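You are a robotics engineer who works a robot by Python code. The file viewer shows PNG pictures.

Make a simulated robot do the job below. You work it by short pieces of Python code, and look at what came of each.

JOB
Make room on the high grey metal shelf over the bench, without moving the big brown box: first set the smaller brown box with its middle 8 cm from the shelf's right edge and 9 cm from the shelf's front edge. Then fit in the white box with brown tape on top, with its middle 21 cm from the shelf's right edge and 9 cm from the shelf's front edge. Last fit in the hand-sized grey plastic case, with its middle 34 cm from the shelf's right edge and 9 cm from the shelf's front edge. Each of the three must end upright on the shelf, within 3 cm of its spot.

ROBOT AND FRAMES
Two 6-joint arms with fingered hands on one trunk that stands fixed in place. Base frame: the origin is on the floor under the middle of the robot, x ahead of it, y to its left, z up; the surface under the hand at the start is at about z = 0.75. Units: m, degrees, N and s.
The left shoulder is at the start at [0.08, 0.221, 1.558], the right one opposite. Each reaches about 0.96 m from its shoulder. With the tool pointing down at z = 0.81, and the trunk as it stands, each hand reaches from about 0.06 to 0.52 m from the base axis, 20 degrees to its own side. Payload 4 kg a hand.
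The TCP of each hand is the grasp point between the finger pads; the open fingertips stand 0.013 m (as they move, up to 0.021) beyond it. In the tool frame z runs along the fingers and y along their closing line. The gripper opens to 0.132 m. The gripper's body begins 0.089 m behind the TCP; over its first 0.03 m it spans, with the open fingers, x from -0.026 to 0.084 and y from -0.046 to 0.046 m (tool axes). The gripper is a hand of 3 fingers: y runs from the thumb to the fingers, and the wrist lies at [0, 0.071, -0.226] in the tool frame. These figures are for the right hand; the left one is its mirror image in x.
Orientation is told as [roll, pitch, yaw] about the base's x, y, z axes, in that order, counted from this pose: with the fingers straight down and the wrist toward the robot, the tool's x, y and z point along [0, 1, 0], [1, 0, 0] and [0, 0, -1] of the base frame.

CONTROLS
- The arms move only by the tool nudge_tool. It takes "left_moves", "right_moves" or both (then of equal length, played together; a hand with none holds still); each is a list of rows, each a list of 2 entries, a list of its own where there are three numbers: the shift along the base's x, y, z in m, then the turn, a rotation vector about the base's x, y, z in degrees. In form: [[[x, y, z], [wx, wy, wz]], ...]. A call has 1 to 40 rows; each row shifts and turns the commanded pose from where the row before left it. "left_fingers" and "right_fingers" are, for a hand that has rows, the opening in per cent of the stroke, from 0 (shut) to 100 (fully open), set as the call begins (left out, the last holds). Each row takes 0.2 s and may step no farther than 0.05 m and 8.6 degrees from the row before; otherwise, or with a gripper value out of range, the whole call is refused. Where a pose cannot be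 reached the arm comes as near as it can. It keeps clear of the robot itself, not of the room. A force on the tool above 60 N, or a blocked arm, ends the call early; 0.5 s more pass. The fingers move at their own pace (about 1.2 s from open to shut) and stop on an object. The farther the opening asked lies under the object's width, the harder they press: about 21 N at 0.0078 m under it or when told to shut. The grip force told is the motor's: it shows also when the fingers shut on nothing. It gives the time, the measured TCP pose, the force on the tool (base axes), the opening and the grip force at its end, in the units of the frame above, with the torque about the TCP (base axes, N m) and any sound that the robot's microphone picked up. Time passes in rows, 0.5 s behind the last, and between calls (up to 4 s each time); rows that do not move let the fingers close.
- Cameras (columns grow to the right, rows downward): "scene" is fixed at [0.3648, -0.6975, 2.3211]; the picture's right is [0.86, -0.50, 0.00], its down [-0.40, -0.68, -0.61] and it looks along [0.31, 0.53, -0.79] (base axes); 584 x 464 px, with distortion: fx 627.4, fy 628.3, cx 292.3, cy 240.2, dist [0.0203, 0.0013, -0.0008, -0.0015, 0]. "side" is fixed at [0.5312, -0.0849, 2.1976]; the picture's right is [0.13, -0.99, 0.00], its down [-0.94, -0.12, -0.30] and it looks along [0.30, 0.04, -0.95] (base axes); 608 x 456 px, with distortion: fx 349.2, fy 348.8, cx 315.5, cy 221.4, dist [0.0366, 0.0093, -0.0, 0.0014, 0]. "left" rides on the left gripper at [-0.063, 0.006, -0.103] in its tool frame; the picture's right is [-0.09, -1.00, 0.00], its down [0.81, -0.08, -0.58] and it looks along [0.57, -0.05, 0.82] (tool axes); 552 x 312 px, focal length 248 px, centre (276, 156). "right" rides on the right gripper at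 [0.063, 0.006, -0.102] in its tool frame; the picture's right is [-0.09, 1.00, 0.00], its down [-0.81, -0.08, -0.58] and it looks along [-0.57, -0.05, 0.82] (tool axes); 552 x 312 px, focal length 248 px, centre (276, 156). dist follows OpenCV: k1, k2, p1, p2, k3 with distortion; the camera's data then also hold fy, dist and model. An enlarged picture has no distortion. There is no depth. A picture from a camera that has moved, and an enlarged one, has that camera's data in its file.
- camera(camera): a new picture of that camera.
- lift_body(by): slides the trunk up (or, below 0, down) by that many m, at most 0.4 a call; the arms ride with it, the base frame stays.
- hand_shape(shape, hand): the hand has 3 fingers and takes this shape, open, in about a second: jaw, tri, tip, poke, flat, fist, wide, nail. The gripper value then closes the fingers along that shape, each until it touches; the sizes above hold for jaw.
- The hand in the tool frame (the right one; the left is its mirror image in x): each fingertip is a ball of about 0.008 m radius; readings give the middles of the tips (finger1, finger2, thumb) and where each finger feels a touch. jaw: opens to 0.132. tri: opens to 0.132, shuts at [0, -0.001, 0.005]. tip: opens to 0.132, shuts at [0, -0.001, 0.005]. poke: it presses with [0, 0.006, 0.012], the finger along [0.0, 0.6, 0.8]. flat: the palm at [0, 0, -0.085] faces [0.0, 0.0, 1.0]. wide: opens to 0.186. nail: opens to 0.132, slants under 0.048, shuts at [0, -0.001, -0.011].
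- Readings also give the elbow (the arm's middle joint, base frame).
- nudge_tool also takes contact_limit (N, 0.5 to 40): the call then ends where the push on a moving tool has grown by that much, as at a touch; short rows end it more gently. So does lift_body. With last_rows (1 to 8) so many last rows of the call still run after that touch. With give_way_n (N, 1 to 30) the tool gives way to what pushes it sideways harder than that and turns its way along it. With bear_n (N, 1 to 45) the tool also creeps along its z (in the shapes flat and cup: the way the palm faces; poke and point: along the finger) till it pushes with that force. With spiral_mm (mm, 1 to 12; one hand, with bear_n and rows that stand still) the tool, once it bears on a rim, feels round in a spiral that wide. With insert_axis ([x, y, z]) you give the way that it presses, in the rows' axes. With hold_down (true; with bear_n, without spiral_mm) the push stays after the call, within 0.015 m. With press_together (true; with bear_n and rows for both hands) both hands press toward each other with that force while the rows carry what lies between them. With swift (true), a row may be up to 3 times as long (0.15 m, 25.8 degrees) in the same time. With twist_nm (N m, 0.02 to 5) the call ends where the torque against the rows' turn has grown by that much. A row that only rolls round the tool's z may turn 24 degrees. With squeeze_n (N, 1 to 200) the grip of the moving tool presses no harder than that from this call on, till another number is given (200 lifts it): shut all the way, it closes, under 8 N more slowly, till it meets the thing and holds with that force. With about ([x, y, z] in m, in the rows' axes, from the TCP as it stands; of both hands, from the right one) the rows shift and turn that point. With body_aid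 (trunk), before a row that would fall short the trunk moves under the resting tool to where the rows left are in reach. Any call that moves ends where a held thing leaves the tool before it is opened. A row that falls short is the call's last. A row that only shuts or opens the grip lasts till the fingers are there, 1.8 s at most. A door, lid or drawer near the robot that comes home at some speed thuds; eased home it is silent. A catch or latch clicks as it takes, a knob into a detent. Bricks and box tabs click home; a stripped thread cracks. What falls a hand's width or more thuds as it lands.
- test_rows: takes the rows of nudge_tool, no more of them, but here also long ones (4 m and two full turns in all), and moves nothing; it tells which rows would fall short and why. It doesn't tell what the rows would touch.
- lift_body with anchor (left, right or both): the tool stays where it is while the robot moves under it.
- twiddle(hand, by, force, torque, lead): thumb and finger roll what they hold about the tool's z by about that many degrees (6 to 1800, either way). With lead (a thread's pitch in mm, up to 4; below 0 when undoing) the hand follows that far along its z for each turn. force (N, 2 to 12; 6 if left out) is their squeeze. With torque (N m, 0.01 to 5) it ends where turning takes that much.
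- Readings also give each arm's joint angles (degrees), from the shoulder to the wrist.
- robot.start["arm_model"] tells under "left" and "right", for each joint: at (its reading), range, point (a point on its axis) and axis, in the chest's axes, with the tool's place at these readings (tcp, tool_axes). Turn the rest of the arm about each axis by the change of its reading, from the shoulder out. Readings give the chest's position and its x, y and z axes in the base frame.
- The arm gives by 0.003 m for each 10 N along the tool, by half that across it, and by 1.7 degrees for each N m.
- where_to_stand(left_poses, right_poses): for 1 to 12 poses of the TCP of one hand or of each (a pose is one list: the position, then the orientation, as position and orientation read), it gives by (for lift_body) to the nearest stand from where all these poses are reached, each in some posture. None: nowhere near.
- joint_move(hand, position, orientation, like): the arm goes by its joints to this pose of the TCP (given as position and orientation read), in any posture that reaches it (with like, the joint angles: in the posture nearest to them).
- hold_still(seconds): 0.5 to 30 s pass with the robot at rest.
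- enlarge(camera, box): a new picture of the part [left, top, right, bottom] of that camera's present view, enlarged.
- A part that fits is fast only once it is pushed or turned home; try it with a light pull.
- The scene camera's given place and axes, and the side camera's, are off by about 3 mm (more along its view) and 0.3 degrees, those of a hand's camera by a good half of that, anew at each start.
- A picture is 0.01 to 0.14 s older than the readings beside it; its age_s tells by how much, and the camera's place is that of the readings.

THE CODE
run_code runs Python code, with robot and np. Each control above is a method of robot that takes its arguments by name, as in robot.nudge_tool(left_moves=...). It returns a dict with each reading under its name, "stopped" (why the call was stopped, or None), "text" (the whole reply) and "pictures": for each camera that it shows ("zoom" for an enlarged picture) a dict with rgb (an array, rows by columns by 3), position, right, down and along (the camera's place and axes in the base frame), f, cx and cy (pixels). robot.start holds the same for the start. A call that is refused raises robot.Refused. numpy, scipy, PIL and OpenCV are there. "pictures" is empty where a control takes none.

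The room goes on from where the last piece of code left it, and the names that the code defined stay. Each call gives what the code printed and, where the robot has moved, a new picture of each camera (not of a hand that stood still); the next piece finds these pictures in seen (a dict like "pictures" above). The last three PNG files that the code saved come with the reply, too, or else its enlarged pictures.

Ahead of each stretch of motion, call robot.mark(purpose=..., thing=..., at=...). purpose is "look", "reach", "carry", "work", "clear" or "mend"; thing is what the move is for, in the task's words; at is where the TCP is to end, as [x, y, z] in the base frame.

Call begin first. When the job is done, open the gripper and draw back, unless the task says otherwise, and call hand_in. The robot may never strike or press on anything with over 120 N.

Request:
begin()

```text
The code runs in /workdir/runs/start0.
time_s: 0.0
left_position: [0.6008, 0.2194, 0.9417]
left_orientation: [0.1, 0.1, -0.1]
left_force: [0.2, 0.0, 0.5]
left_wrist_torque: [-0.01, -0.01, 0.0]
left_grip_width: 0.1319
left_gripper_force: 0.3
left_shape: jaw
left_fingertips: [[-0.0129, 0.0743, 0.0045], [0.0122, 0.0735, 0.0046], [0.0003, -0.0753, 0.0035]]
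left_joint angles: [0.0, 38.8, 0.0, 37.2, 0.0, -115.8, 0.0]
left_elbow: [0.3429, 0.2196, 1.2908]
right_position: [0.6006, -0.2208, 0.9428]
right_orientation: [0.0, 0.2, 0.0]
right_force: [-0.4, 0.5, -0.3]
right_wrist_torque: [0.01, 0.01, 0.0]
right_grip_width: 0.132
right_gripper_force: 0.0
right_shape: jaw
right_fingertips: [[0.0123, 0.0736, 0.0053], [-0.0122, 0.0727, 0.0055], [0.0002, -0.0748, 0.0042]]
right_joint angles: [0.0, 38.8, 0.0, 37.3, 0.0, -115.9, 0.0]
right_elbow: [0.3444, -0.22, 1.2913]
trunk travel left (down, up): [-0.811, 0.029]
chest position: [0.0049, -0.0006, 1.5582]
chest axes: [[1.0, 0.0, -0.0036], [0.0, 1.0, 0.0], [0.0036, 0.0, 1.0]]
at 0 s; pictures: scene, right, left, side
```

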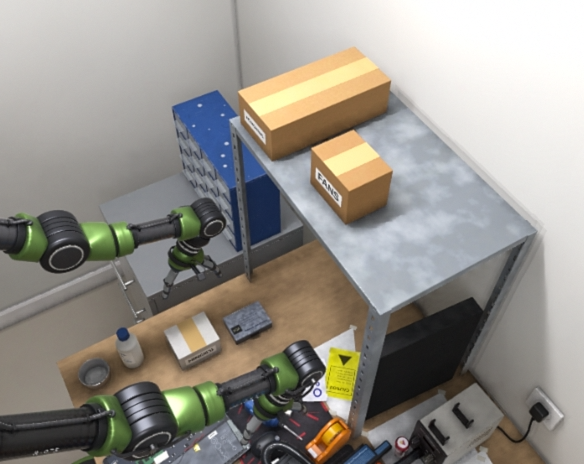

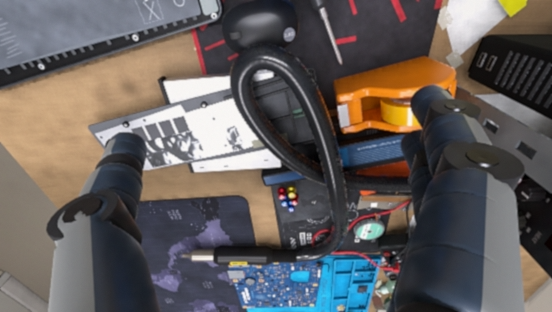

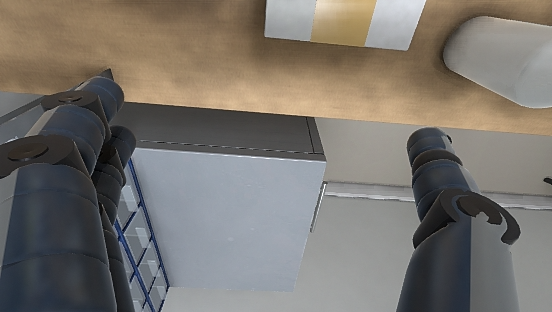

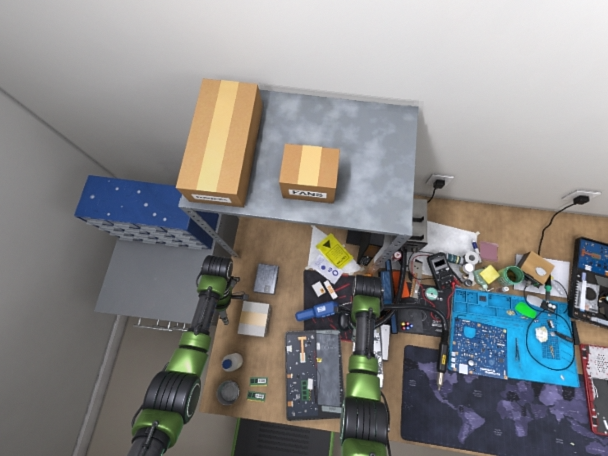

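```python
import numpy as np, cv2, json
from PIL import Image
S=robot.start
print(S.keys())
for k,v in S['pictures'].items():
    print(k,{a:(b if a!='rgb' else b.shape) for a,b in v.items()})
print(json.dumps(S['arm_model'],default=lambda x:np.asarray(x).tolist()))
Z={}
def zoom(name,cam,box):
    r=robot.enlarge(camera=cam,box=box)
    p=r['pictures']['zoom']; Z[name]=p
    Image.fromarray(np.asarray(p['rgb']).astype(np.uint8)).save(name+'.png')
    print(name,{a:(b if a!='rgb' else b.shape) for a,b in p.items()})
    return p
zoom('sc_shelf','scene',[220,30,560,340])
zoom('sd_shelf','side',[165,65,435,275])
zoom('sc_bench','scene',[100,270,300,420])
```

```text
dict_keys(['stopped', 'text', 'time_s', 'left_position', 'left_orientation', 'left_force', 'left_wrist_torque', 'left_grip_width', 'left_gripper_force', 'left_shape', 'left_fingertips', 'left_joint angles', 'left_elbow', 'right_position', 'right_orientation', 'right_force', 'right_wrist_torque', 'right_grip_width', 'right_gripper_force', 'right_shape', 'right_fingertips', 'right_joint angles', 'right_elbow', 'trunk travel left (down, up)', 'chest position', 'chest axes', 'pictures', 'arm_model'])
scene {'position': array([ 0.3648, -0.6975,  2.3211]), 'right': array([ 0.8647, -0.5022,  0.    ]), 'down': array([-0.3975, -0.6844, -0.6112]), 'along': array([ 0.3069,  0.5285, -0.7915]), 'f': 627.4, 'cx': 292.3, 'cy': 240.2, 'fy': 628.3, 'dist': array([ 0.0203,  0.0013, -0.0008, -0.0015,  0.    ]), 'model': 'radial', 'age_s': 0.021, 'rgb': (464, 584, 3)}
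right {'position': array([ 0.6067, -0.1578,  1.0454]), 'right': array([ 0.9957, -0.0928, -0.0017]), 'down': array([-0.0749, -0.8149,  0.5747]), 'along': array([-0.0547, -0.5721, -0.8184]), 'f': 247.9, 'cx': 276.0, 'cy': 156.0, 'age_s': 0.026, 'rgb': (312, 552, 3)}
left {'position': array([0.6063, 0.1575, 1.0456]), 'right': array([-0.9957, -0.0925,  0.0011]), 'down': array([-0.0751,  0.8145,  0.5753]), 'along': array([-0.0541,  0.5727, -0.818 ]), 'f': 247.9, 'cx': 276.0, 'cy': 156.0, 'age_s': 0.041, 'rgb': (312, 552, 3)}
side {'position': array([ 0.5312, -0.0849,  2.1976]), 'right': array([ 0.1303, -0.9915,  0.    ]), 'down': array([-0.945 , -0.1242, -0.3026]), 'along': array([ 0.3001,  0.0394, -0.9531]), 'f': 349.2, 'cx': 315.5, 'cy': 221.4, 'fy': 348.8, 'dist': array([ 0.0366,  0.0093, -0.    ,  0.0014,  0.    ]), 'model': 'radial', 'age_s': 0.042, 'rgb': (456, 608, 3)}
{"left": {"at": [0.0, 38.79, 0.0, 37.17, 0.0, -115.82, 0.0], "range": [[-107.0, 107.0], [-66.0, 124.0], [0.0, 0.0], [2.0, 147.0], [-164.0, 164.0], [-115.0, 115.0], [-172.0, 172.0]], "point": [[0.074, 0.2208, 0.104], [0.0744, 0.2208, 0.0004], [0.1452, 0.2208, -0.087], [0.3399, 0.2208, -0.2672], [0.437, 0.2208, -0.3302], [0.6629, 0.2208, -0.3858], [0.6182, 0.2208, -0.4397]], "axis": [[-0.0036, 0.0, 1.0], [0.0, -1.0, 0.0], [0.0, 0.0, 0.0], [0.0, -1.0, 0.0], [-0.971, 0.0, 0.2392], [-0.0001, -1.0, -0.0001], [0.6382, -0.0001, 0.7699]], "slides": [false, false, false, false, false, false, false], "tcp": [0.5935, 0.2208, -0.6118], "tool_axes": [[0.0001, 1.0, 0.0001], [1.0, -0.0001, 0.006], [0.006, 0.0001, -1.0]]}, "right": {"at": [0.0, 38.76, 0.0, 37.32, -0.01, -115.95, 0.0], "range": [[-107.0, 107.0], [-66.0, 124.0], [0.0, 0.0], [2.0, 147.0], [-164.0, 164.0], [-115.0, 115.0], [-172.0, 172.0]], "point": [[0.074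, -0.2208, 0.104], [0.0744, -0.2208, 0.0004], [0.1451, -0.2208, -0.0871], [0.3397, -0.2208, -0.2673], [0.437, -0.2208, -0.3301], [0.663, -0.2208, -0.3852], [0.6183, -0.2208, -0.4391]], "axis": [[0.0036, 0.0, -1.0], [0.0, -1.0, 0.0], [0.0, 0.0, 0.0], [0.0, -1.0, 0.0], [0.9715, 0.0, -0.237], [0.0, -1.0, 0.0001], [-0.6382, -0.0001, -0.7699]], "slides": [false, false, false, false, false, false, false], "tcp": [0.5936, -0.2209, -0.6113], "tool_axes": [[0.0, 1.0, -0.0002], [1.0, 0.0, 0.006], [0.006, -0.0002, -1.0]]}}
sc_shelf {'position': array([ 0.3648, -0.6975,  2.3211]), 'right': array([ 0.8647, -0.5022,  0.    ]), 'down': array([-0.3975, -0.6844, -0.6112]), 'along': array([ 0.3069,  0.5285, -0.7915]), 'f': 938.4, 'cx': 146.1, 'cy': 312.9, 'age_s': 0.021, 'rgb': (462, 584, 3)}
sd_shelf {'position': array([ 0.5312, -0.0849,  2.1976]), 'right': array([ 0.1303, -0.9915,  0.    ]), 'down': array([-0.945 , -0.1242, -0.3026]), 'along': array([ 0.3001,  0.0394, -0.9531]), 'f': 759.2, 'cx': 337.5, 'cy': 337.7, 'age_s': 0.042, 'rgb': (454, 608, 3)}
sc_bench {'position': array([ 0.3648, -0.6975,  2.3211]), 'right': array([ 0.8647, -0.5022,  0.    ]), 'down': array([-0.3975, -0.6844, -0.6112]), 'along': array([ 0.3069,  0.5285, -0.7915]), 'f': 1836.7, 'cx': 561.1, 'cy': -75.0, 'age_s': 0.021, 'rgb': (462, 584, 3)}
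at 0 s; pictures: sc_shelf.png, sd_shelf.png, sc_bench.png
```

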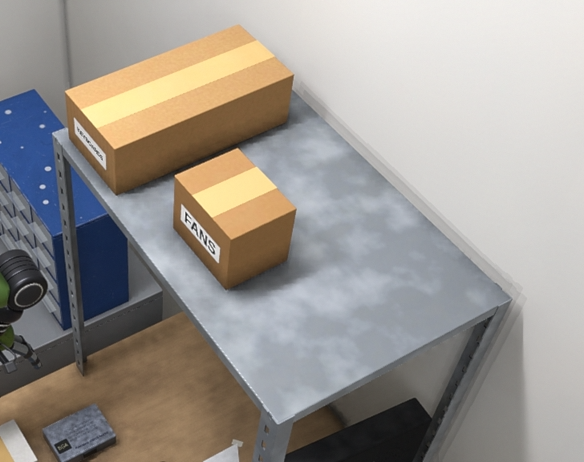

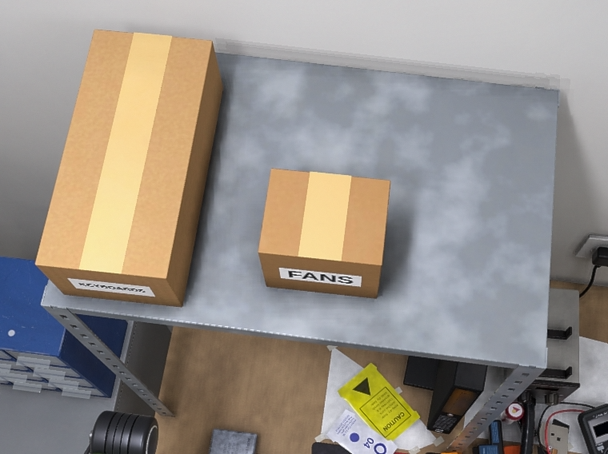

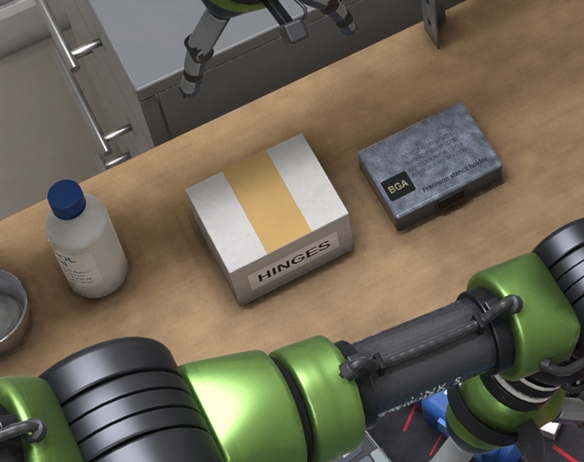

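```python
zoom('sd_bench','side',[215,250,315,350])
zoom('sc_fans','scene',[295,120,415,240])
zoom('sd_fans','side',[265,130,355,220])
```

```text
sd_bench {'position': array([ 0.5312, -0.0849,  2.1976]), 'right': array([ 0.1303, -0.9915,  0.    ]), 'down': array([-0.945 , -0.1242, -0.3026]), 'along': array([ 0.3001,  0.0394, -0.9531]), 'f': 1593.8, 'cx': 533.9, 'cy': -130.3, 'age_s': 0.042, 'rgb': (454, 608, 3)}
sc_fans {'position': array([ 0.3648, -0.6975,  2.3211]), 'right': array([ 0.8647, -0.5022,  0.    ]), 'down': array([-0.3975, -0.6844, -0.6112]), 'along': array([ 0.3069,  0.5285, -0.7915]), 'f': 2421.4, 'cx': 49.9, 'cy': 462.6, 'age_s': 0.021, 'rgb': (462, 584, 3)}
sd_fans {'position': array([ 0.5312, -0.0849,  2.1976]), 'right': array([ 0.1303, -0.9915,  0.    ]), 'down': array([-0.945 , -0.1242, -0.3026]), 'along': array([ 0.3001,  0.0394, -0.9531]), 'f': 1764.7, 'cx': 331.8, 'cy': 461.3, 'age_s': 0.042, 'rgb': (454, 608, 3)}
at 0 s; pictures: sd_bench.png, sc_fans.png, sd_fans.png
```

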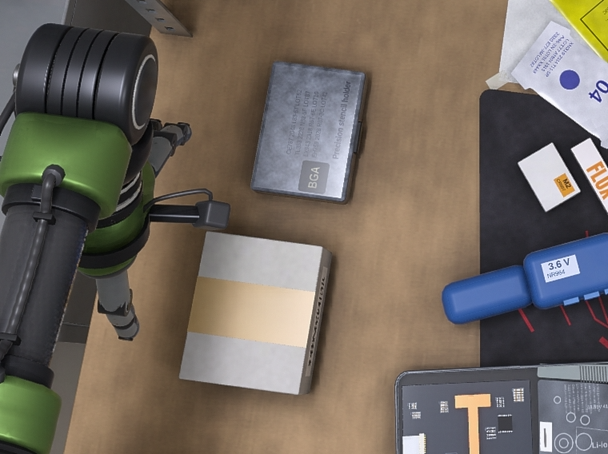

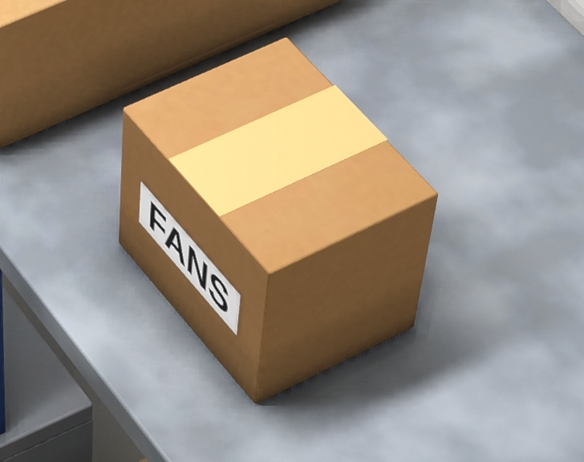

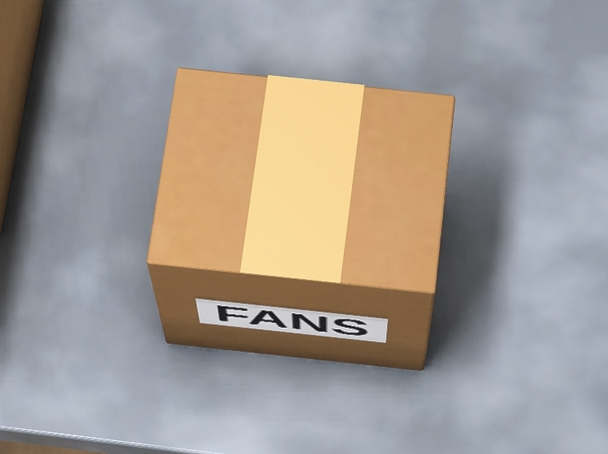

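```python
zoom('sc_fr','scene',[335,270,435,350])
zoom('sd_fr','side',[370,200,450,260])
zoom('sd_fl','side',[165,165,265,240])
```

```text
sc_fr {'position': array([ 0.3648, -0.6975,  2.3211]), 'right': array([ 0.8647, -0.5022,  0.    ]), 'down': array([-0.3975, -0.6844, -0.6112]), 'along': array([ 0.3069,  0.5285, -0.7915]), 'f': 3630.7, 'cx': -244.7, 'cy': -172.3, 'age_s': 0.021, 'rgb': (462, 584, 3)}
sd_fr {'position': array([ 0.5312, -0.0849,  2.1976]), 'right': array([ 0.1303, -0.9915,  0.    ]), 'down': array([-0.945 , -0.1242, -0.3026]), 'along': array([ 0.3001,  0.0394, -0.9531]), 'f': 2644.6, 'cx': -407.7, 'cy': 162.1, 'age_s': 0.042, 'rgb': (454, 608, 3)}
sd_fl {'position': array([ 0.5312, -0.0849,  2.1976]), 'right': array([ 0.1303, -0.9915,  0.    ]), 'down': array([-0.945 , -0.1242, -0.3026]), 'along': array([ 0.3001,  0.0394, -0.9531]), 'f': 2114.6, 'cx': 909.7, 'cy': 341.4, 'age_s': 0.042, 'rgb': (454, 608, 3)}
at 0 s; pictures: sc_fr.png, sd_fr.png, sd_fl.png
```

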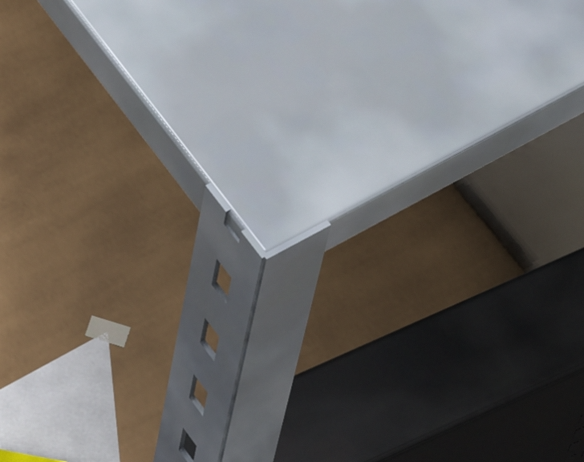

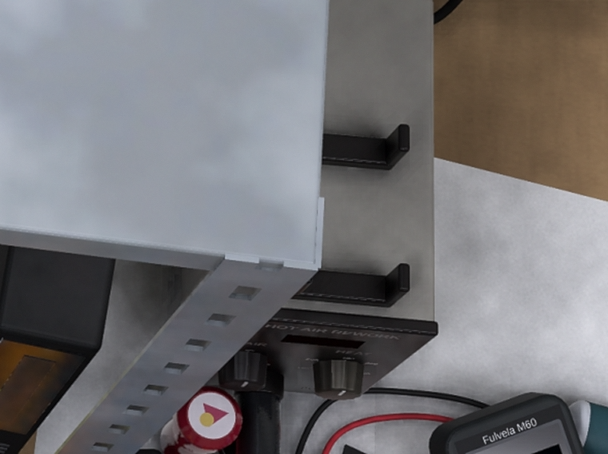

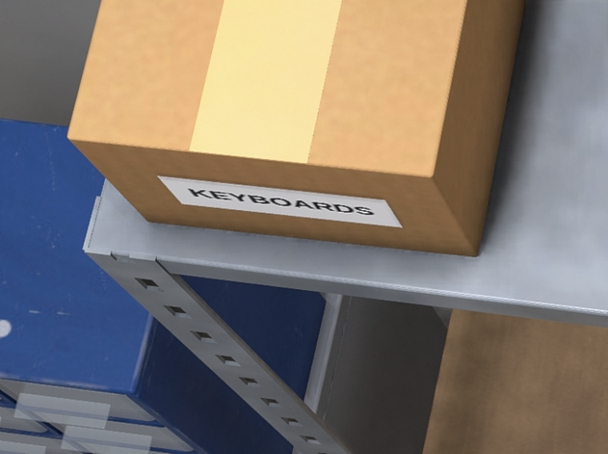

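```python
zoom('sc_fl','scene',[210,80,310,170])
zoom('sc_br','scene',[480,195,570,270])
zoom('sc_items','scene',[155,290,285,380])
```

```text
sc_fl {'position': array([ 0.3648, -0.6975,  2.3211]), 'right': array([ 0.8647, -0.5022,  0.    ]), 'down': array([-0.3975, -0.6844, -0.6112]), 'along': array([ 0.3069,  0.5285, -0.7915]), 'f': 3231.4, 'cx': 457.9, 'cy': 822.4, 'age_s': 0.021, 'rgb': (462, 584, 3)}
sc_br {'position': array([ 0.3648, -0.6975,  2.3211]), 'right': array([ 0.8647, -0.5022,  0.    ]), 'down': array([-0.3975, -0.6844, -0.6112]), 'along': array([ 0.3069,  0.5285, -0.7915]), 'f': 3874.1, 'cx': -1142.8, 'cy': 278.2, 'age_s': 0.021, 'rgb': (462, 584, 3)}
sc_items {'position': array([ 0.3648, -0.6975,  2.3211]), 'right': array([ 0.8647, -0.5022,  0.    ]), 'down': array([-0.3975, -0.6844, -0.6112]), 'along': array([ 0.3069,  0.5285, -0.7915]), 'f': 2823.7, 'cx': 616.6, 'cy': -194.9, 'age_s': 0.021, 'rgb': (462, 584, 3)}
at 0 s; pictures: sc_fl.png, sc_br.png, sc_items.png
```

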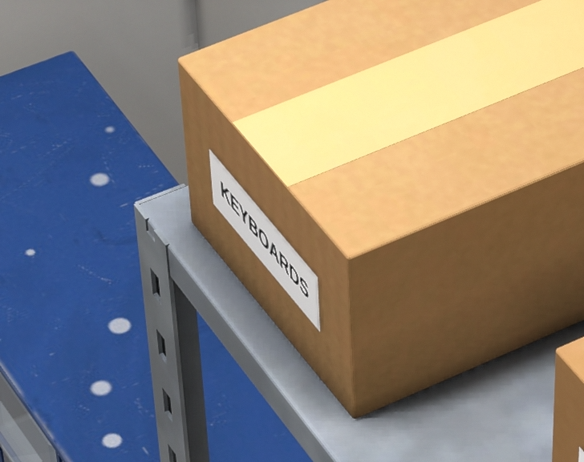

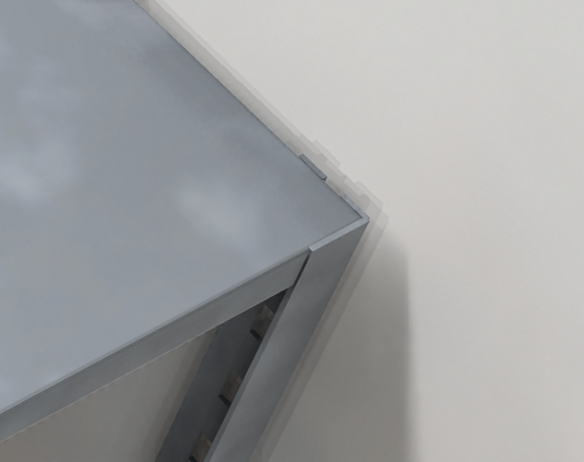

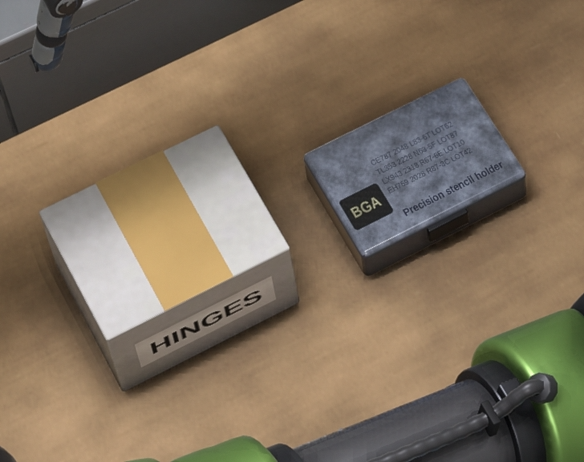

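```python
def ray(p,uv):
    if isinstance(p,str): p=Z[p]
    d=np.array(p['along'])+np.array(p['right'])*(uv[0]-p['cx'])/p['f']+np.array(p['down'])*(uv[1]-p['cy'])/p.get('fy',p['f'])
    return np.array(p['position']),d/np.linalg.norm(d)
def tri(*obs):
    A=np.zeros((3,3));b=np.zeros(3);rs=[]
    for n,uv in obs:
        o,d=ray(n,uv);M=np.eye(3)-np.outer(d,d);A+=M;b+=M@o;rs.append((o,M))
    x=np.linalg.solve(A,b)
    return x,[round(float(np.linalg.norm(M@(x-o))),4) for o,M in rs]
def onz(n,uv,z):
    o,d=ray(n,uv);return o+d*(z-o[2])/d[2]
def proj(p,x):
    if isinstance(p,str): p=Z[p]
    v=np.array(x)-np.array(p['position']);zz=v@p['along']
    return np.array([p['cx']+p['f']*(v@p['right'])/zz,p['cy']+p.get('fy',p['f'])*(v@p['down'])/zz])
np.set_printoptions(precision=4,suppress=True)
T={
'shelf FR':(('sc_fr',(265,254)),('sd_fr',(317,265))),
'shelf FL':(('sc_fl',(136,204)),('sd_fl',(86,248))),
'shelf BR':(('sc_br',(366,219)),('sd_shelf',(559,90))),
'fans top FL':(('sc_fans',(124,107)),('sd_fans',(148,262))),
'fans top FR':(('sc_fans',(269,273)),('sd_fans',(435,293))),
'fans top BR':(('sc_fans',(438,194)),('sd_fans',(455,96))),
'fans top BL':(('sc_fans',(287,37)),('sd_fans',(178,68))),
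'fans bot FR':(('sc_fans',(258,403)),('sd_fans',(423,370))),
'fans bot FL':(('sc_fans',(119,241)),('sd_fans',(167,342))),
'big top FR':(('sc_fl',(350,259)),('sd_fl',(433,177))),
'big top FL':(('sc_fl',(179,60)),('sd_fl',(68,138))),
'big bot FR':(('sc_fl',(355,418)),('sd_fl',(477,256))),
'big top BR':(('sc_shelf',(294,73)),('sd_shelf',(213,40))),
'white top near-left':(('sc_items',(40,212)),('sd_bench',(179,378))),
'white top near-right':(('sc_items',(106,338)),('sd_bench',(299,394))),
'white top far-right':(('sc_items',(290,248)),('sd_bench',(323,246))),
'white top far-left':(('sc_items',(218,125)),('sd_bench',(207,232))),
'white bot near-right':(('sc_items',(124,391)),('sd_bench',(311,392))),
'white bot far-right':(('sc_items',(298,303)),('sd_bench',(333,254))),
'case top near-left':(('sc_items',(304,154)),('sd_bench',(250,189))),
'case top near-right':(('sc_items',(364,257)),('sd_bench',(346,202))),
'case top far-right':(('sc_items',(526,176)),('sd_bench',(366,71))),
'case top far-left':(('sc_items',(462,77)),('sd_bench',(272,61))),
}
P={}
for k,v in T.items():
    P[k],e=tri(*v);print(k,P[k],e)
```

```text
shelf FR [ 0.783  -0.2856  1.3793] [0.0017, 0.0017]
shelf FL [0.7805 0.2891 1.3832] [0.0029, 0.0029]
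shelf BR [ 1.1473 -0.2846  1.3812] [0.0013, 0.0013]
fans top FL [0.8359 0.0375 1.4809] [0.0019, 0.0019]
fans top FR [ 0.8382 -0.0898  1.4794] [0.002, 0.002]
fans top BR [ 0.9361 -0.088   1.4797] [0.0018, 0.0018]
fans top BL [0.9335 0.0394 1.4809] [0.0016, 0.0016]
fans bot FR [ 0.8397 -0.0894  1.381 ] [0.0013, 0.0013]
fans bot FL [0.8361 0.0379 1.3834] [0.0021, 0.0021]
big top FR [0.7986 0.1287 1.4698] [0.002, 0.002]
big top FL [0.7956 0.2662 1.4706] [0.0023, 0.0023]
big bot FR [0.7989 0.1295 1.3827] [0.0021, 0.0021]
big top BR [1.0889 0.1309 1.4788] [0.0013, 0.0013]
white top near-left [0.4901 0.2022 0.8337] [0.0018, 0.0018]
white top near-right [0.4903 0.1023 0.8401] [0.0023, 0.0023]
white top far-right [0.6085 0.1031 0.8377] [0.0021, 0.0021]
white top far-left [0.6073 0.2009 0.8386] [0.0018, 0.0018]
white bot near-right [0.4912 0.1019 0.7712] [0.0024, 0.0024]
white bot far-right [0.6068 0.1025 0.7713] [0.0021, 0.0021]
case top near-left [0.6507 0.1791 0.799 ] [0.0014, 0.0014]
case top near-right [0.65   0.0946 0.8018] [0.0017, 0.0017]
case top far-right [0.7643 0.0967 0.7976] [0.0029, 0.0029]
case top far-left [0.7634 0.1809 0.7965] [0.0019, 0.0019]
at 0 s; pictures: none, as the robot has not moved
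```

```python
zoom('sc_lh','scene',[145,215,245,305])
zoom('l_box','left',[250,0,552,160])
zoom('sd_bottle','side',[195,335,285,415])
```

```text
sc_lh {'position': array([ 0.3648, -0.6975,  2.3211]), 'right': array([ 0.8647, -0.5022,  0.    ]), 'down': array([-0.3975, -0.6844, -0.6112]), 'along': array([ 0.3069,  0.5285, -0.7915]), 'f': 3225.4, 'cx': 791.1, 'cy': 129.3, 'age_s': 0.021, 'rgb': (462, 584, 3)}
l_box {'position': array([0.6063, 0.1575, 1.0456]), 'right': array([-0.9957, -0.0925,  0.0011]), 'down': array([-0.0751,  0.8145,  0.5753]), 'along': array([-0.0541,  0.5727, -0.818 ]), 'f': 453.2, 'cx': 47.5, 'cy': 285.1, 'age_s': 0.041, 'rgb': (312, 552, 3)}
sd_bottle {'position': array([ 0.5312, -0.0849,  2.1976]), 'right': array([ 0.1303, -0.9915,  0.    ]), 'down': array([-0.945 , -0.1242, -0.3026]), 'along': array([ 0.3001,  0.0394, -0.9531]), 'f': 2017.8, 'cx': 737.3, 'cy': -652.4, 'age_s': 0.042, 'rgb': (454, 608, 3)}
at 0 s; pictures: sc_lh.png, l_box.png, sd_bottle.png
```

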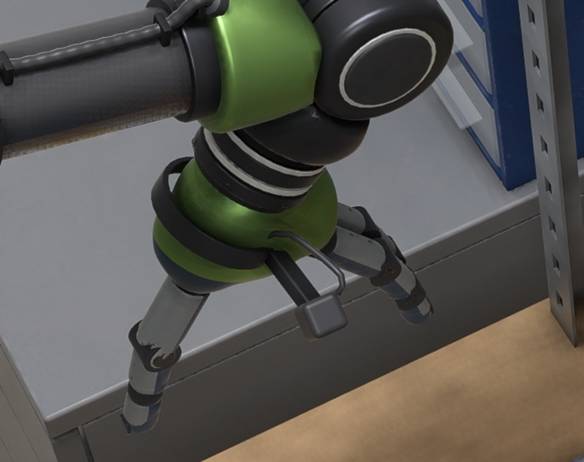

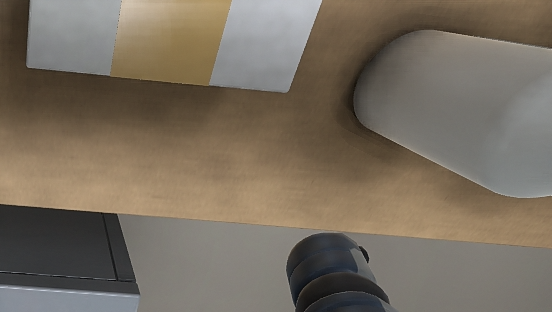

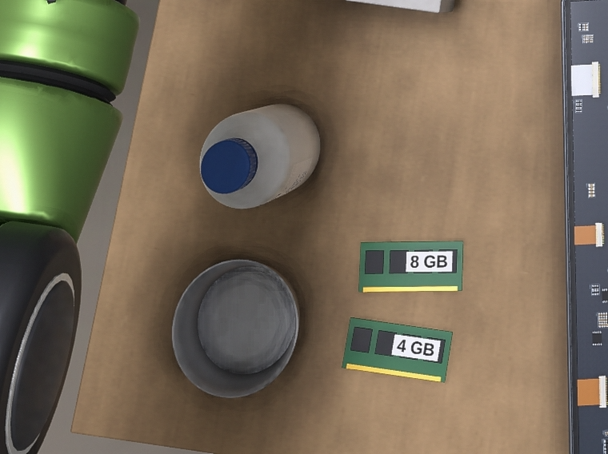

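```python
zoom('sc_rh','scene',[215,330,385,464])
zoom('sd_rh','side',[310,240,460,400])
zoom('sc_bottle','scene',[65,315,165,400])
```

```text
sc_rh {'position': array([ 0.3648, -0.6975,  2.3211]), 'right': array([ 0.8647, -0.5022,  0.    ]), 'down': array([-0.3975, -0.6844, -0.6112]), 'along': array([ 0.3069,  0.5285, -0.7915]), 'f': 2156.6, 'cx': 265.2, 'cy': -306.5, 'age_s': 0.021, 'rgb': (462, 584, 3)}
sd_rh {'position': array([ 0.5312, -0.0849,  2.1976]), 'right': array([ 0.1303, -0.9915,  0.    ]), 'down': array([-0.945 , -0.1242, -0.3026]), 'along': array([ 0.3001,  0.0394, -0.9531]), 'f': 1000.6, 'cx': 106.5, 'cy': -53.1, 'age_s': 0.042, 'rgb': (454, 608, 3)}
sc_bottle {'position': array([ 0.3648, -0.6975,  2.3211]), 'right': array([ 0.8647, -0.5022,  0.    ]), 'down': array([-0.3975, -0.6844, -0.6112]), 'along': array([ 0.3069,  0.5285, -0.7915]), 'f': 3419.4, 'cx': 1254.5, 'cy': -406.1, 'age_s': 0.021, 'rgb': (462, 584, 3)}
at 0 s; pictures: sc_rh.png, sd_rh.png, sc_bottle.png
```

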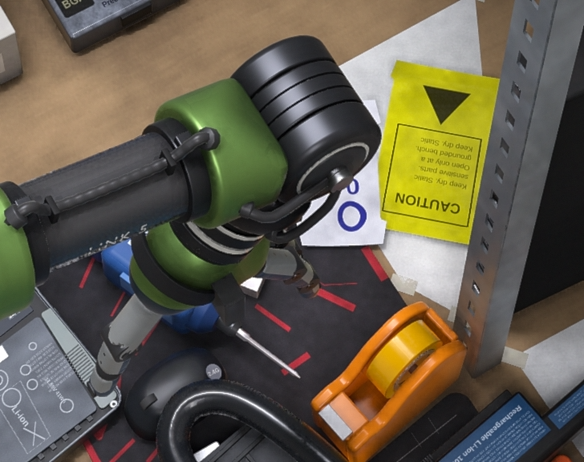

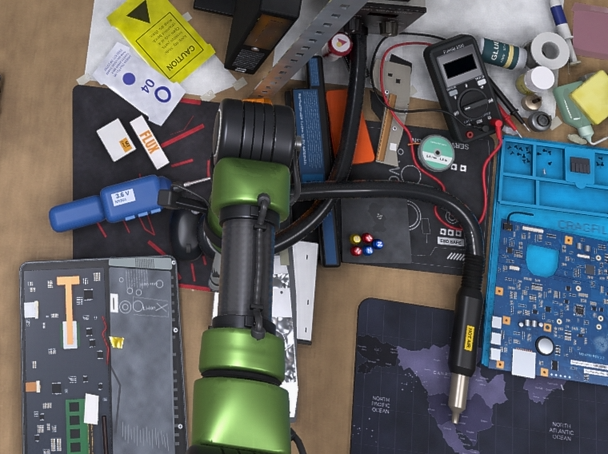

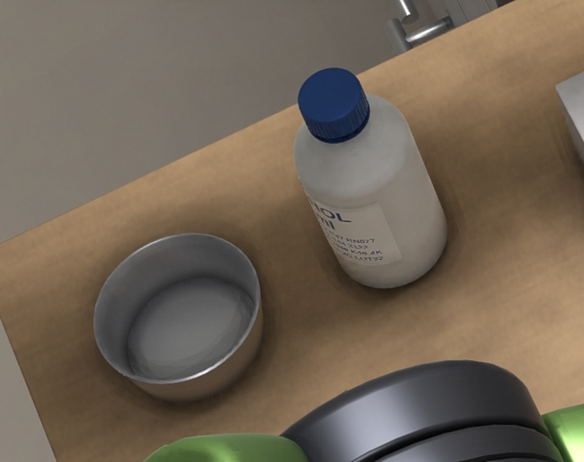

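```python
from scipy.optimize import least_squares
from scipy.spatial.transform import Rotation as Rot
Z['R0']=S['pictures']['right'];Z['L0']=S['pictures']['left']
print(tri(('l_box',(26,68)),('sc_items',(218,125))),tri(('l_box',(26,68)),('sd_bench',(207,232))))
print(tri(('l_box',(288,92)),('sc_items',(40,212))),tri(('l_box',(288,92)),('sd_bench',(179,378))))
print('bottle cap',tri(('sc_bottle',(329,95)),('sd_bottle',(226,166))))
print('screwdriver tip',tri(('sc_rh',(299,376)),('R0',(341,64))))
zoom('r_top','right',[180,0,480,170])
zoom('r_bot','right',[150,150,450,312])
zoom('sd_mid','side',[385,290,465,400])
```

```text
(array([0.6074, 0.1919, 0.852 ]), [0.0042, 0.0042]) (array([0.607 , 0.1808, 0.9217]), [0.0034, 0.0034])
(array([0.4914, 0.1977, 0.8325]), [0.006, 0.006]) (array([0.4921, 0.1985, 0.8268]), [0.0046, 0.0046])
bottle cap (array([0.3903, 0.2025, 0.9141]), [0.0023, 0.0023])
screwdriver tip (array([ 0.664 , -0.2279,  0.7993]), [0.0015, 0.0015])
r_top {'position': array([ 0.6067, -0.1578,  1.0454]), 'right': array([ 0.9957, -0.0928, -0.0017]), 'down': array([-0.0749, -0.8149,  0.5747]), 'along': array([-0.0547, -0.5721, -0.8184]), 'f': 455.1, 'cx': 176.9, 'cy': 286.3, 'age_s': 0.026, 'rgb': (312, 552, 3)}
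r_bot {'position': array([ 0.6067, -0.1578,  1.0454]), 'right': array([ 0.9957, -0.0928, -0.0017]), 'down': array([-0.0749, -0.8149,  0.5747]), 'along': array([-0.0547, -0.5721, -0.8184]), 'f': 456.2, 'cx': 231.8, 'cy': 25.0, 'age_s': 0.026, 'rgb': (312, 552, 3)}
sd_mid {'position': array([ 0.5312, -0.0849,  2.1976]), 'right': array([ 0.1303, -0.9915,  0.    ]), 'down': array([-0.945 , -0.1242, -0.3026]), 'along': array([ 0.3001,  0.0394, -0.9531]), 'f': 1460.6, 'cx': -148.8, 'cy': -284.6, 'age_s': 0.042, 'rgb': (454, 608, 3)}
at 0 s; pictures: r_top.png, r_bot.png, sd_mid.png
```

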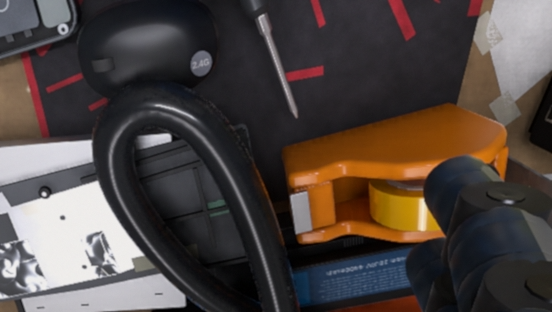

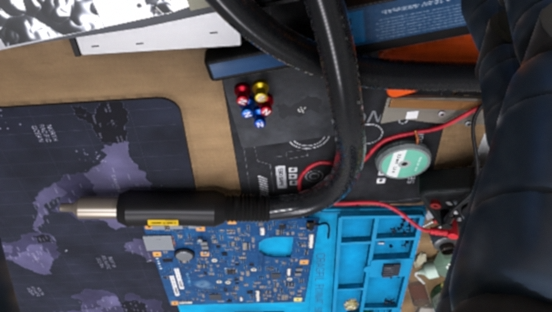

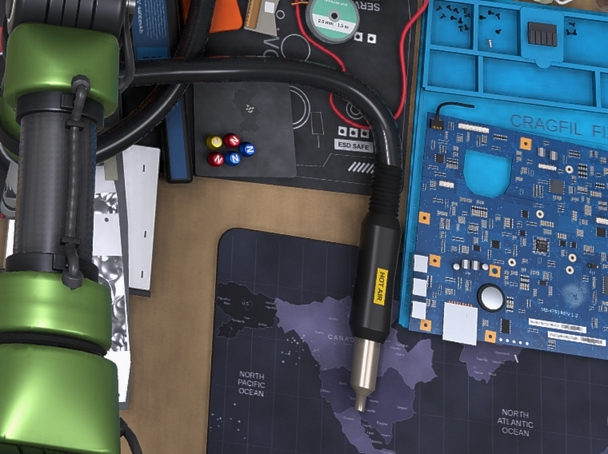

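```python
T['white top far-left']+= (('l_box',(26,68)),) if len(T['white top far-left'])==2 else ()
T['white top near-left']+= (('l_box',(288,92)),) if len(T['white top near-left'])==2 else ()
T.update({
'tapeL1':(('l_box',(110,76)),('sc_items',(164,151)),('sd_bench',(198,278))),
'tapeL2':(('l_box',(209,85)),('sc_items',(97,185)),('sd_bench',(188,331))),
'tapeR1':(('sc_items',(232,276)),('sd_bench',(316,291))),
'tapeR2':(('sc_items',(165,310)),('sd_bench',(307,346))),
'sdtip':(('r_top',(296,117)),('sc_rh',(299,376))),
'2.4G':(('r_top',(201,63)),('sc_rh',(214,371))),
'redline':(('r_top',(323,71)),('sc_rh',(309,356))),
'screw':(('r_top',(62,27)),('sc_rh',(113,403))),
'hot':(('r_bot',(58,209)),('sd_mid',(361,411))),
'yel':(('r_bot',(262,98)),('sd_mid',(216,143))),
'redN':(('r_bot',(244,101)),('sd_mid',(217,160))),
'blue':(('r_bot',(261,122)),('sd_mid',(248,150))),
'green':(('r_bot',(403,161)),('sd_mid',(333,20))),
'bottle':(('sc_bottle',(329,95)),('sd_bottle',(226,166))),
'benchcorner':(('sc_bottle',(-28,262)),('sd_bottle',(71,432))),
})
del T['benchcorner']
def camof(n):
    if n.startswith('sc'):return 0
    if n.startswith('sd'):return 1
    if n[0] in 'lL':return 2
    return 3
def adj(p,c):
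    Rm=Rot.from_rotvec(c[3:]).as_matrix();q=dict(p)
    q['position']=np.array(p['position'])+c[:3]
    for a in('right','down','along'):q[a]=Rm@np.array(p[a])
    return q
names=list(T)
def run_ba():
    X0=np.array([tri(*T[k])[0] for k in names])
    def res(v):
        C=v[:24].reshape(4,6);X=v[24:].reshape(-1,3);r=[]
        for i,k in enumerate(names):
            for n,uv in T[k]:
                r+=list((proj(adj(Z[n],C[camof(n)]),X[i])-uv)/1.5)
        for j in range(4):
            s=1 if j<2 else .55
            r+=list(C[j,:3]/(0.003*s))+list(C[j,3:]/np.radians(0.3*s))
        D=dict(zip(names,X))
        for g in (['shelf FR','shelf FL','shelf BR','fans bot FR','fans bot FL','big bot FR'],[k for k in names if k.startswith('white top') or k.startswith('tape')]):
            zz=np.array([D[k][2] for k in g]);r+=list((zz-zz.mean())/0.001)
        return np.array(r)
    s=least_squares(res,np.r_[np.zeros(24),X0.ravel()],loss='soft_l1')
    return s
s=run_ba()
C=s.x[:24].reshape(4,6);P=dict(zip(names,s.x[24:].reshape(-1,3)))
print(s.cost);print(C[:,:3],np.degrees(C[:,3:]))
cov=np.linalg.inv(s.jac.T@s.jac);sd=np.sqrt(np.diag(cov))[24:].reshape(-1,3)
for k,e in zip(names,sd):print(k,P[k],e)
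```

```text
13.291591005350298
[[ 0.001  -0.0012  0.0004]
 [-0.0013 -0.0009 -0.0026]
 [-0.0016  0.0021 -0.0002]
 [ 0.0017 -0.0008  0.0007]] [[-0.2624  0.0554 -0.2153]
 [-0.1685 -0.0373 -0.0262]
 [ 0.0503  0.0425 -0.0121]
 [-0.0412 -0.0542 -0.0396]]
shelf FR [ 0.7851 -0.2905  1.3727] [0.0019 0.0018 0.003 ]
shelf FL [0.7846 0.2885 1.3727] [0.0025 0.0029 0.0031]
shelf BR [ 1.1526 -0.2905  1.3727] [0.0029 0.0026 0.0031]
fans top FL [0.8398 0.0353 1.4719] [0.0024 0.0025 0.0034]
fans top FR [ 0.8416 -0.0932  1.4715] [0.0023 0.0022 0.0033]
fans top BR [ 0.9407 -0.0914  1.4711] [0.0026 0.0023 0.0034]
fans top BL [0.9387 0.0374 1.4709] [0.0027 0.0026 0.0035]
fans bot FR [ 0.8429 -0.0932  1.3727] [0.0022 0.0021 0.0031]
fans bot FL [0.8404 0.0357 1.373 ] [0.0022 0.0024 0.0031]
big top FR [0.8025 0.1272 1.4604] [0.0023 0.0027 0.0033]
big top FL [0.8001 0.2663 1.46  ] [0.0025 0.0031 0.0033]
big bot FR [0.8027 0.1277 1.3728] [0.0022 0.0025 0.0031]
big top BR [1.0975 0.1307 1.4662] [0.005  0.004  0.0059]
white top near-left [0.4915 0.1962 0.8274] [0.0022 0.0026 0.0033]
white top near-right [0.4917 0.099  0.8276] [0.0021 0.0026 0.0035]
white top far-right [0.6103 0.0986 0.8274] [0.0021 0.0025 0.0035]
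white top far-left [0.61   0.197  0.8274] [0.0022 0.0026 0.0035]
white bot near-right [0.4924 0.0973 0.7611] [0.0022 0.0031 0.0057]
white bot far-right [0.6087 0.0981 0.7596] [0.0023 0.0031 0.0058]
case top near-left [0.6534 0.1754 0.7865] [0.0025 0.0034 0.006 ]
case top near-right [0.6523 0.0903 0.7899] [0.0023 0.0031 0.0056]
case top far-right [0.7671 0.0925 0.7841] [0.0027 0.0032 0.0062]
case top far-left [0.767  0.1774 0.7823] [0.0026 0.0035 0.0061]
tapeL1 [0.573  0.1969 0.8275] [0.0021 0.0026 0.0035]
tapeL2 [0.5284 0.1964 0.8274] [0.0022 0.0026 0.0034]
tapeR1 [0.5728 0.0987 0.8275] [0.0022 0.0026 0.0035]
tapeR2 [0.5291 0.0985 0.8275] [0.0022 0.0026 0.0035]
sdtip [ 0.6684 -0.2332  0.7847] [0.0025 0.0019 0.0045]
2.4G [ 0.617  -0.2002  0.7891] [0.0022 0.0018 0.0048]
redline [ 0.6883 -0.216   0.758 ] [0.0025 0.0019 0.0049]
screw [ 0.5458 -0.1788  0.7729] [0.0022 0.0019 0.0045]
hot [ 0.3939 -0.5636  0.7729] [0.0031 0.0039 0.0047]
yel [ 0.6077 -0.4238  0.7746] [0.0025 0.0036 0.0053]
redN [ 0.5926 -0.4255  0.7748] [0.0025 0.0036 0.0053]
blue [ 0.6053 -0.4543  0.7724] [0.0025 0.0037 0.0051]
green [ 0.7377 -0.5324  0.7621] [0.003  0.0038 0.0048]
bottle [0.3915 0.1982 0.9064] [0.0022 0.003  0.0044]
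at 0 s; pictures: none, as the robot has not moved
```

```python
def A(n): return adj(Z[n],C[camof(n)])
def ony(p,uv,y):
    o,d=ray(p,uv);return o+d*(y-o[1])/d[1]
R0=np.array([[0,1,0],[1,0,0],[0,0,-1.]]).T
def Rof(rpy): return Rot.from_euler('xyz',rpy,degrees=True).as_matrix()@R0
def rpyof(R): return Rot.from_matrix(R@R0.T).as_euler('xyz',degrees=True)
pL=np.array(S['left_position']);RL=Rof(S['left_orientation'])
pp=A('sc_lh')
for nm,uv in dict(tip=(141,417),j2=(146,392),j1=(156,347),base=(188,285)).items():
    print(nm,RL.T@(ony(pp,uv,pL[1])-pL))
for nm,uv in dict(tip=(417,311),j2=(407,294),j1=(386,265),base=(340,240)).items():
    print(nm,RL.T@(ony(pp,uv,pL[1]-0.012)-pL))
im=np.array(Z['sc_lh']['rgb']).astype(np.uint8).copy()
im=cv2.resize(im,None,fx=2,fy=2,interpolation=cv2.INTER_CUBIC)
for y in np.arange(-0.1,0.101,0.02):
    a=proj(pp,pL+RL@[0,y,0.02])*2;b=proj(pp,pL+RL@[0,y,-0.24])*2
    cv2.line(im,tuple(a.astype(int)),tuple(b.astype(int)),(255,255,0) if abs(y)>1e-6 else (255,0,0),1)
for z in np.arange(-0.24,0.021,0.02):
    a=proj(pp,pL+RL@[0,-.1,z])*2;b=proj(pp,pL+RL@[0,.1,z])*2
    cv2.line(im,tuple(a.astype(int)),tuple(b.astype(int)),(255,255,0) if abs(z)>1e-6 else (255,0,0),1)
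for t in S['left_fingertips']:
    cv2.circle(im,tuple((proj(pp,pL+RL@t)*2).astype(int)),4,(255,0,255),-1)
Image.fromarray(im).save('hand.png')
```

```text
tip [-0.0001 -0.0748  0.0008]
j2 [-0.0001 -0.069  -0.0178]
j1 [-0.     -0.0582 -0.0502]
base [ 0.0001 -0.0352 -0.0871]
tip [-0.0119  0.0741  0.0009]
j2 [-0.0118  0.0702 -0.0174]
j1 [-0.0118  0.0617 -0.0493]
base [-0.0118  0.0406 -0.0859]
at 0 s; pictures: hand.png
```

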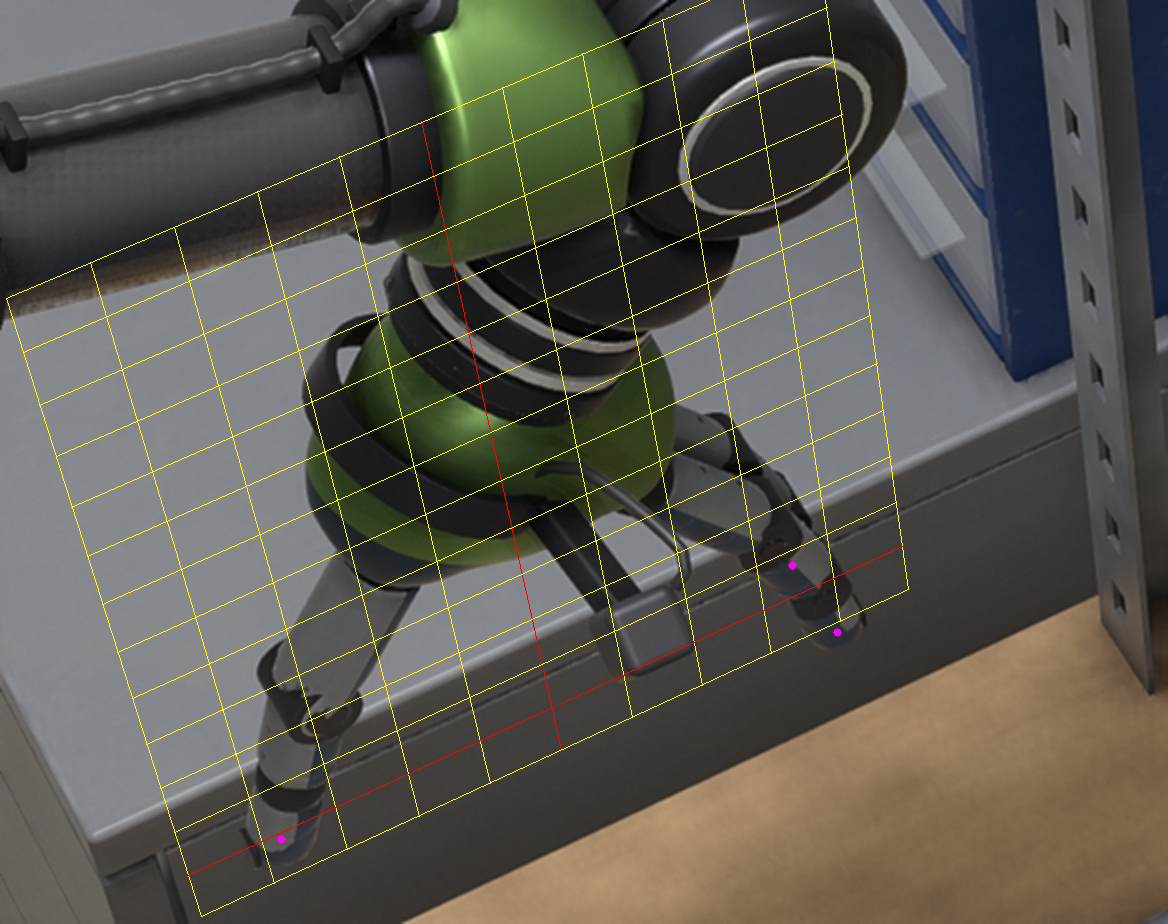

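```python
from scipy.spatial.transform import Slerp
from scipy.interpolate import CubicSpline, PchipInterpolator
AM=S['arm_model']
st=dict(S)
def fk(h,q,chest=None):
    m=AM[h];Rm=np.eye(3);t=np.zeros(3);pts=[];axs=[]
    for i in range(7):
        p=np.array(m['point'][i]);a=np.array(m['axis'][i])
        pts.append(Rm@p+t);axs.append(Rm@a)
        if np.linalg.norm(a)<.5: continue
        Ri=Rot.from_rotvec(a/np.linalg.norm(a)*np.radians(q[i]-m['at'][i])).as_matrix()
        t=Rm@(p-Ri@p)+t;Rm=Rm@Ri
    c=np.array(st['chest position']) if chest is None else np.array(chest)
    Ca=np.array(st['chest axes']).T
    return c+Ca@(Rm@np.array(m['tcp'])+t),Ca@Rm@np.array(m['tool_axes']).T,np.array([c+Ca@p for p in pts]),np.array([Ca@a for a in axs])
print(fk('left',S['left_joint angles'])[:2],S['left_position'])
idx=[0,1,3,4,5,6]
def ik(h,p,R,q0,chest=None):
    rg=np.array(AM[h]['range'])[idx].astype(float);rg[:,0]-=1.5;rg[:,1]+=1.5
    def full(v):
        q=np.zeros(7);q[idx]=v;return q
    def f(v):
        a,b,_,_=fk(h,full(v),chest)
        return np.r_[(a-p)*10,Rot.from_matrix(b@R.T).as_rotvec()]
    s=least_squares(f,np.clip(np.array(q0)[idx],rg[:,0]+.01,rg[:,1]-.01),bounds=(rg[:,0],rg[:,1]),x_scale=30)
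    return full(s.x),np.linalg.norm(s.fun)
def Rg(h,t,yaw=0):
    return Rot.from_euler('z',yaw,degrees=True).as_matrix()@Rot.from_euler('y',-t,degrees=True).as_matrix()@Rot.from_euler('z',90 if h=='left' else -90,degrees=True).as_matrix()@R0
for h,nm,p,t,dz in [('right','fans pick',[.907,-.028,1.451],40,0),('right','fans pick',[.905,-.028,1.451],36,0),('right','fans pre',[.86,-.028,1.51],40,0),('right','fans put',[.893,-.215,1.451],40,0),
   ('left','white pick',[.567,.148,.807],40,0),('left','white pick',[.566,.148,.807],37,0),('left','white put',[.892,-.073,1.425],40,0),('left','white put',[.891,-.073,1.425],37,0),('left','white over',[.892,-.073,1.46],40,0),
   ('left','case pick',[.712,.134,.772],40,-.13),('left','case pick',[.712,.134,.772],36,-.15),('left','case put',[.878,.052,1.392],40,-.13),('left','case put',[.878,.052,1.392],36,-.15),('left','case put',[.878,.052,1.392],32,0)]:
    ch=np.array(S['chest position'])+[0,0,dz]
    q,e=ik(h,np.array(p),Rg(h,t),[0,60,0,40,40 if h=='left' else 40,-60,-60],ch)
    a,b,pts,axs=fk(h,q,ch)
    print(nm,t,q.round(0),round(e,4),'elbow',pts[3],'wrist',pts[5],'ax6',axs[5].round(2),'reach',np.linalg.norm(pts[5]-pts[1]).round(3))
print(rpyof(Rg('right',40)),rpyof(Rg('left',40)))
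```

```text
(array([0.5966, 0.2202, 0.9445]), array([[ 0.0001,  1.    ,  0.0034],
       [ 1.    , -0.0001,  0.0001],
       [ 0.0001,  0.0034, -1.    ]])) [0.6008, 0.2194, 0.9417]
fans pick 40 [-10.  75.   0.  42.  34. -75.  89.] 0.0 elbow [ 0.4458 -0.1555  1.5004] wrist [ 0.762  -0.0987  1.6239] ax6 [ 0.4  -0.77 -0.5 ] reach 0.697
fans pick 36 [-10.  80.   0.  34.  35. -75.  90.] 0.0 elbow [ 0.4494 -0.1559  1.5297] wrist [ 0.7724 -0.0987  1.6336] ax6 [ 0.37 -0.77 -0.52] reach 0.708
fans pre 40 [-11.  72.   0.  60.  33. -87.  98.] 0.0 elbow [ 0.4415 -0.1515  1.4809] wrist [ 0.715  -0.0987  1.6829] ax6 [ 0.52 -0.76 -0.4 ] reach 0.659
fans put 40 [  5.  70.   0.  53.  43. -88.  82.] 0.0 elbow [ 0.4432 -0.2564  1.4668] wrist [ 0.748  -0.2858  1.6239] ax6 [ 0.31 -0.76 -0.57] reach 0.675
white pick 40 [ -0.   5.   0.  54.  69. -43.  29.] 0.0 elbow [0.1478 0.2199 1.1876] wrist [0.422  0.2188 0.9798] ax6 [ 0.48 -0.37  0.8 ] reach 0.672
white pick 37 [ -0.   5.   0.  55.  65. -45.  34.] 0.0 elbow [0.151  0.2199 1.1883] wrist [0.4302 0.2188 0.9871] ax6 [ 0.44 -0.43  0.79] reach 0.67
white put 40 [-18.  76.   0.  36.  30. -67.  93.] 0.0 elbow [0.4331 0.1023 1.5033] wrist [ 0.747  -0.0023  1.5978] ax6 [-0.45 -0.77  0.46] reach 0.705
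white put 37 [-18.  80.   0.  29.  31. -66.  93.] 0.0 elbow [0.4363 0.1027 1.5297] wrist [ 0.7552 -0.0023  1.6052] ax6 [-0.43 -0.77  0.48] reach 0.713
white over 40 [-18.  80.   0.  34.  29. -68.  94.] 0.0 elbow [0.4358 0.1014 1.5287] wrist [ 0.747  -0.0023  1.6328] ax6 [-0.46 -0.76  0.45] reach 0.708
case pick 40 [ -2.  23.   0.  48.  59. -47.  43.] 0.0 elbow [0.2584 0.2145 1.0967] wrist [0.567  0.2048 0.9448] ax6 [ 0.27 -0.53  0.81] reach 0.687
case pick 36 [ -2.  22.   0.  53.  52. -52.  53.] 0.0 elbow [0.2578 0.2147 1.0763] wrist [0.5794 0.2048 0.9545] ax6 [ 0.18 -0.62  0.77] reach 0.676
case put 40 [ -8.  76.   0.  53.  34. -86.  95.] 0.0 elbow [0.4485 0.1651 1.3759] wrist [0.733  0.1227 1.5648] ax6 [-0.48 -0.76  0.43] reach 0.675
case put 36 [ -8.  83.   0.  44.  35. -87.  96.] 0.0 elbow [0.4522 0.1656 1.3996] wrist [0.7454 0.1227 1.5745] ax6 [-0.46 -0.76  0.46] reach 0.693
case put 32 [ -8.  69.   0.  48.  36. -82.  93.] 0.0 elbow [0.4399 0.1684 1.4615] wrist [0.7585 0.1227 1.5833] ax6 [-0.38 -0.77  0.52] reach 0.687
[ 40.   0. -90.] [-40.   0.  90.]
at 0 s; pictures: none, as the robot has not moved
```

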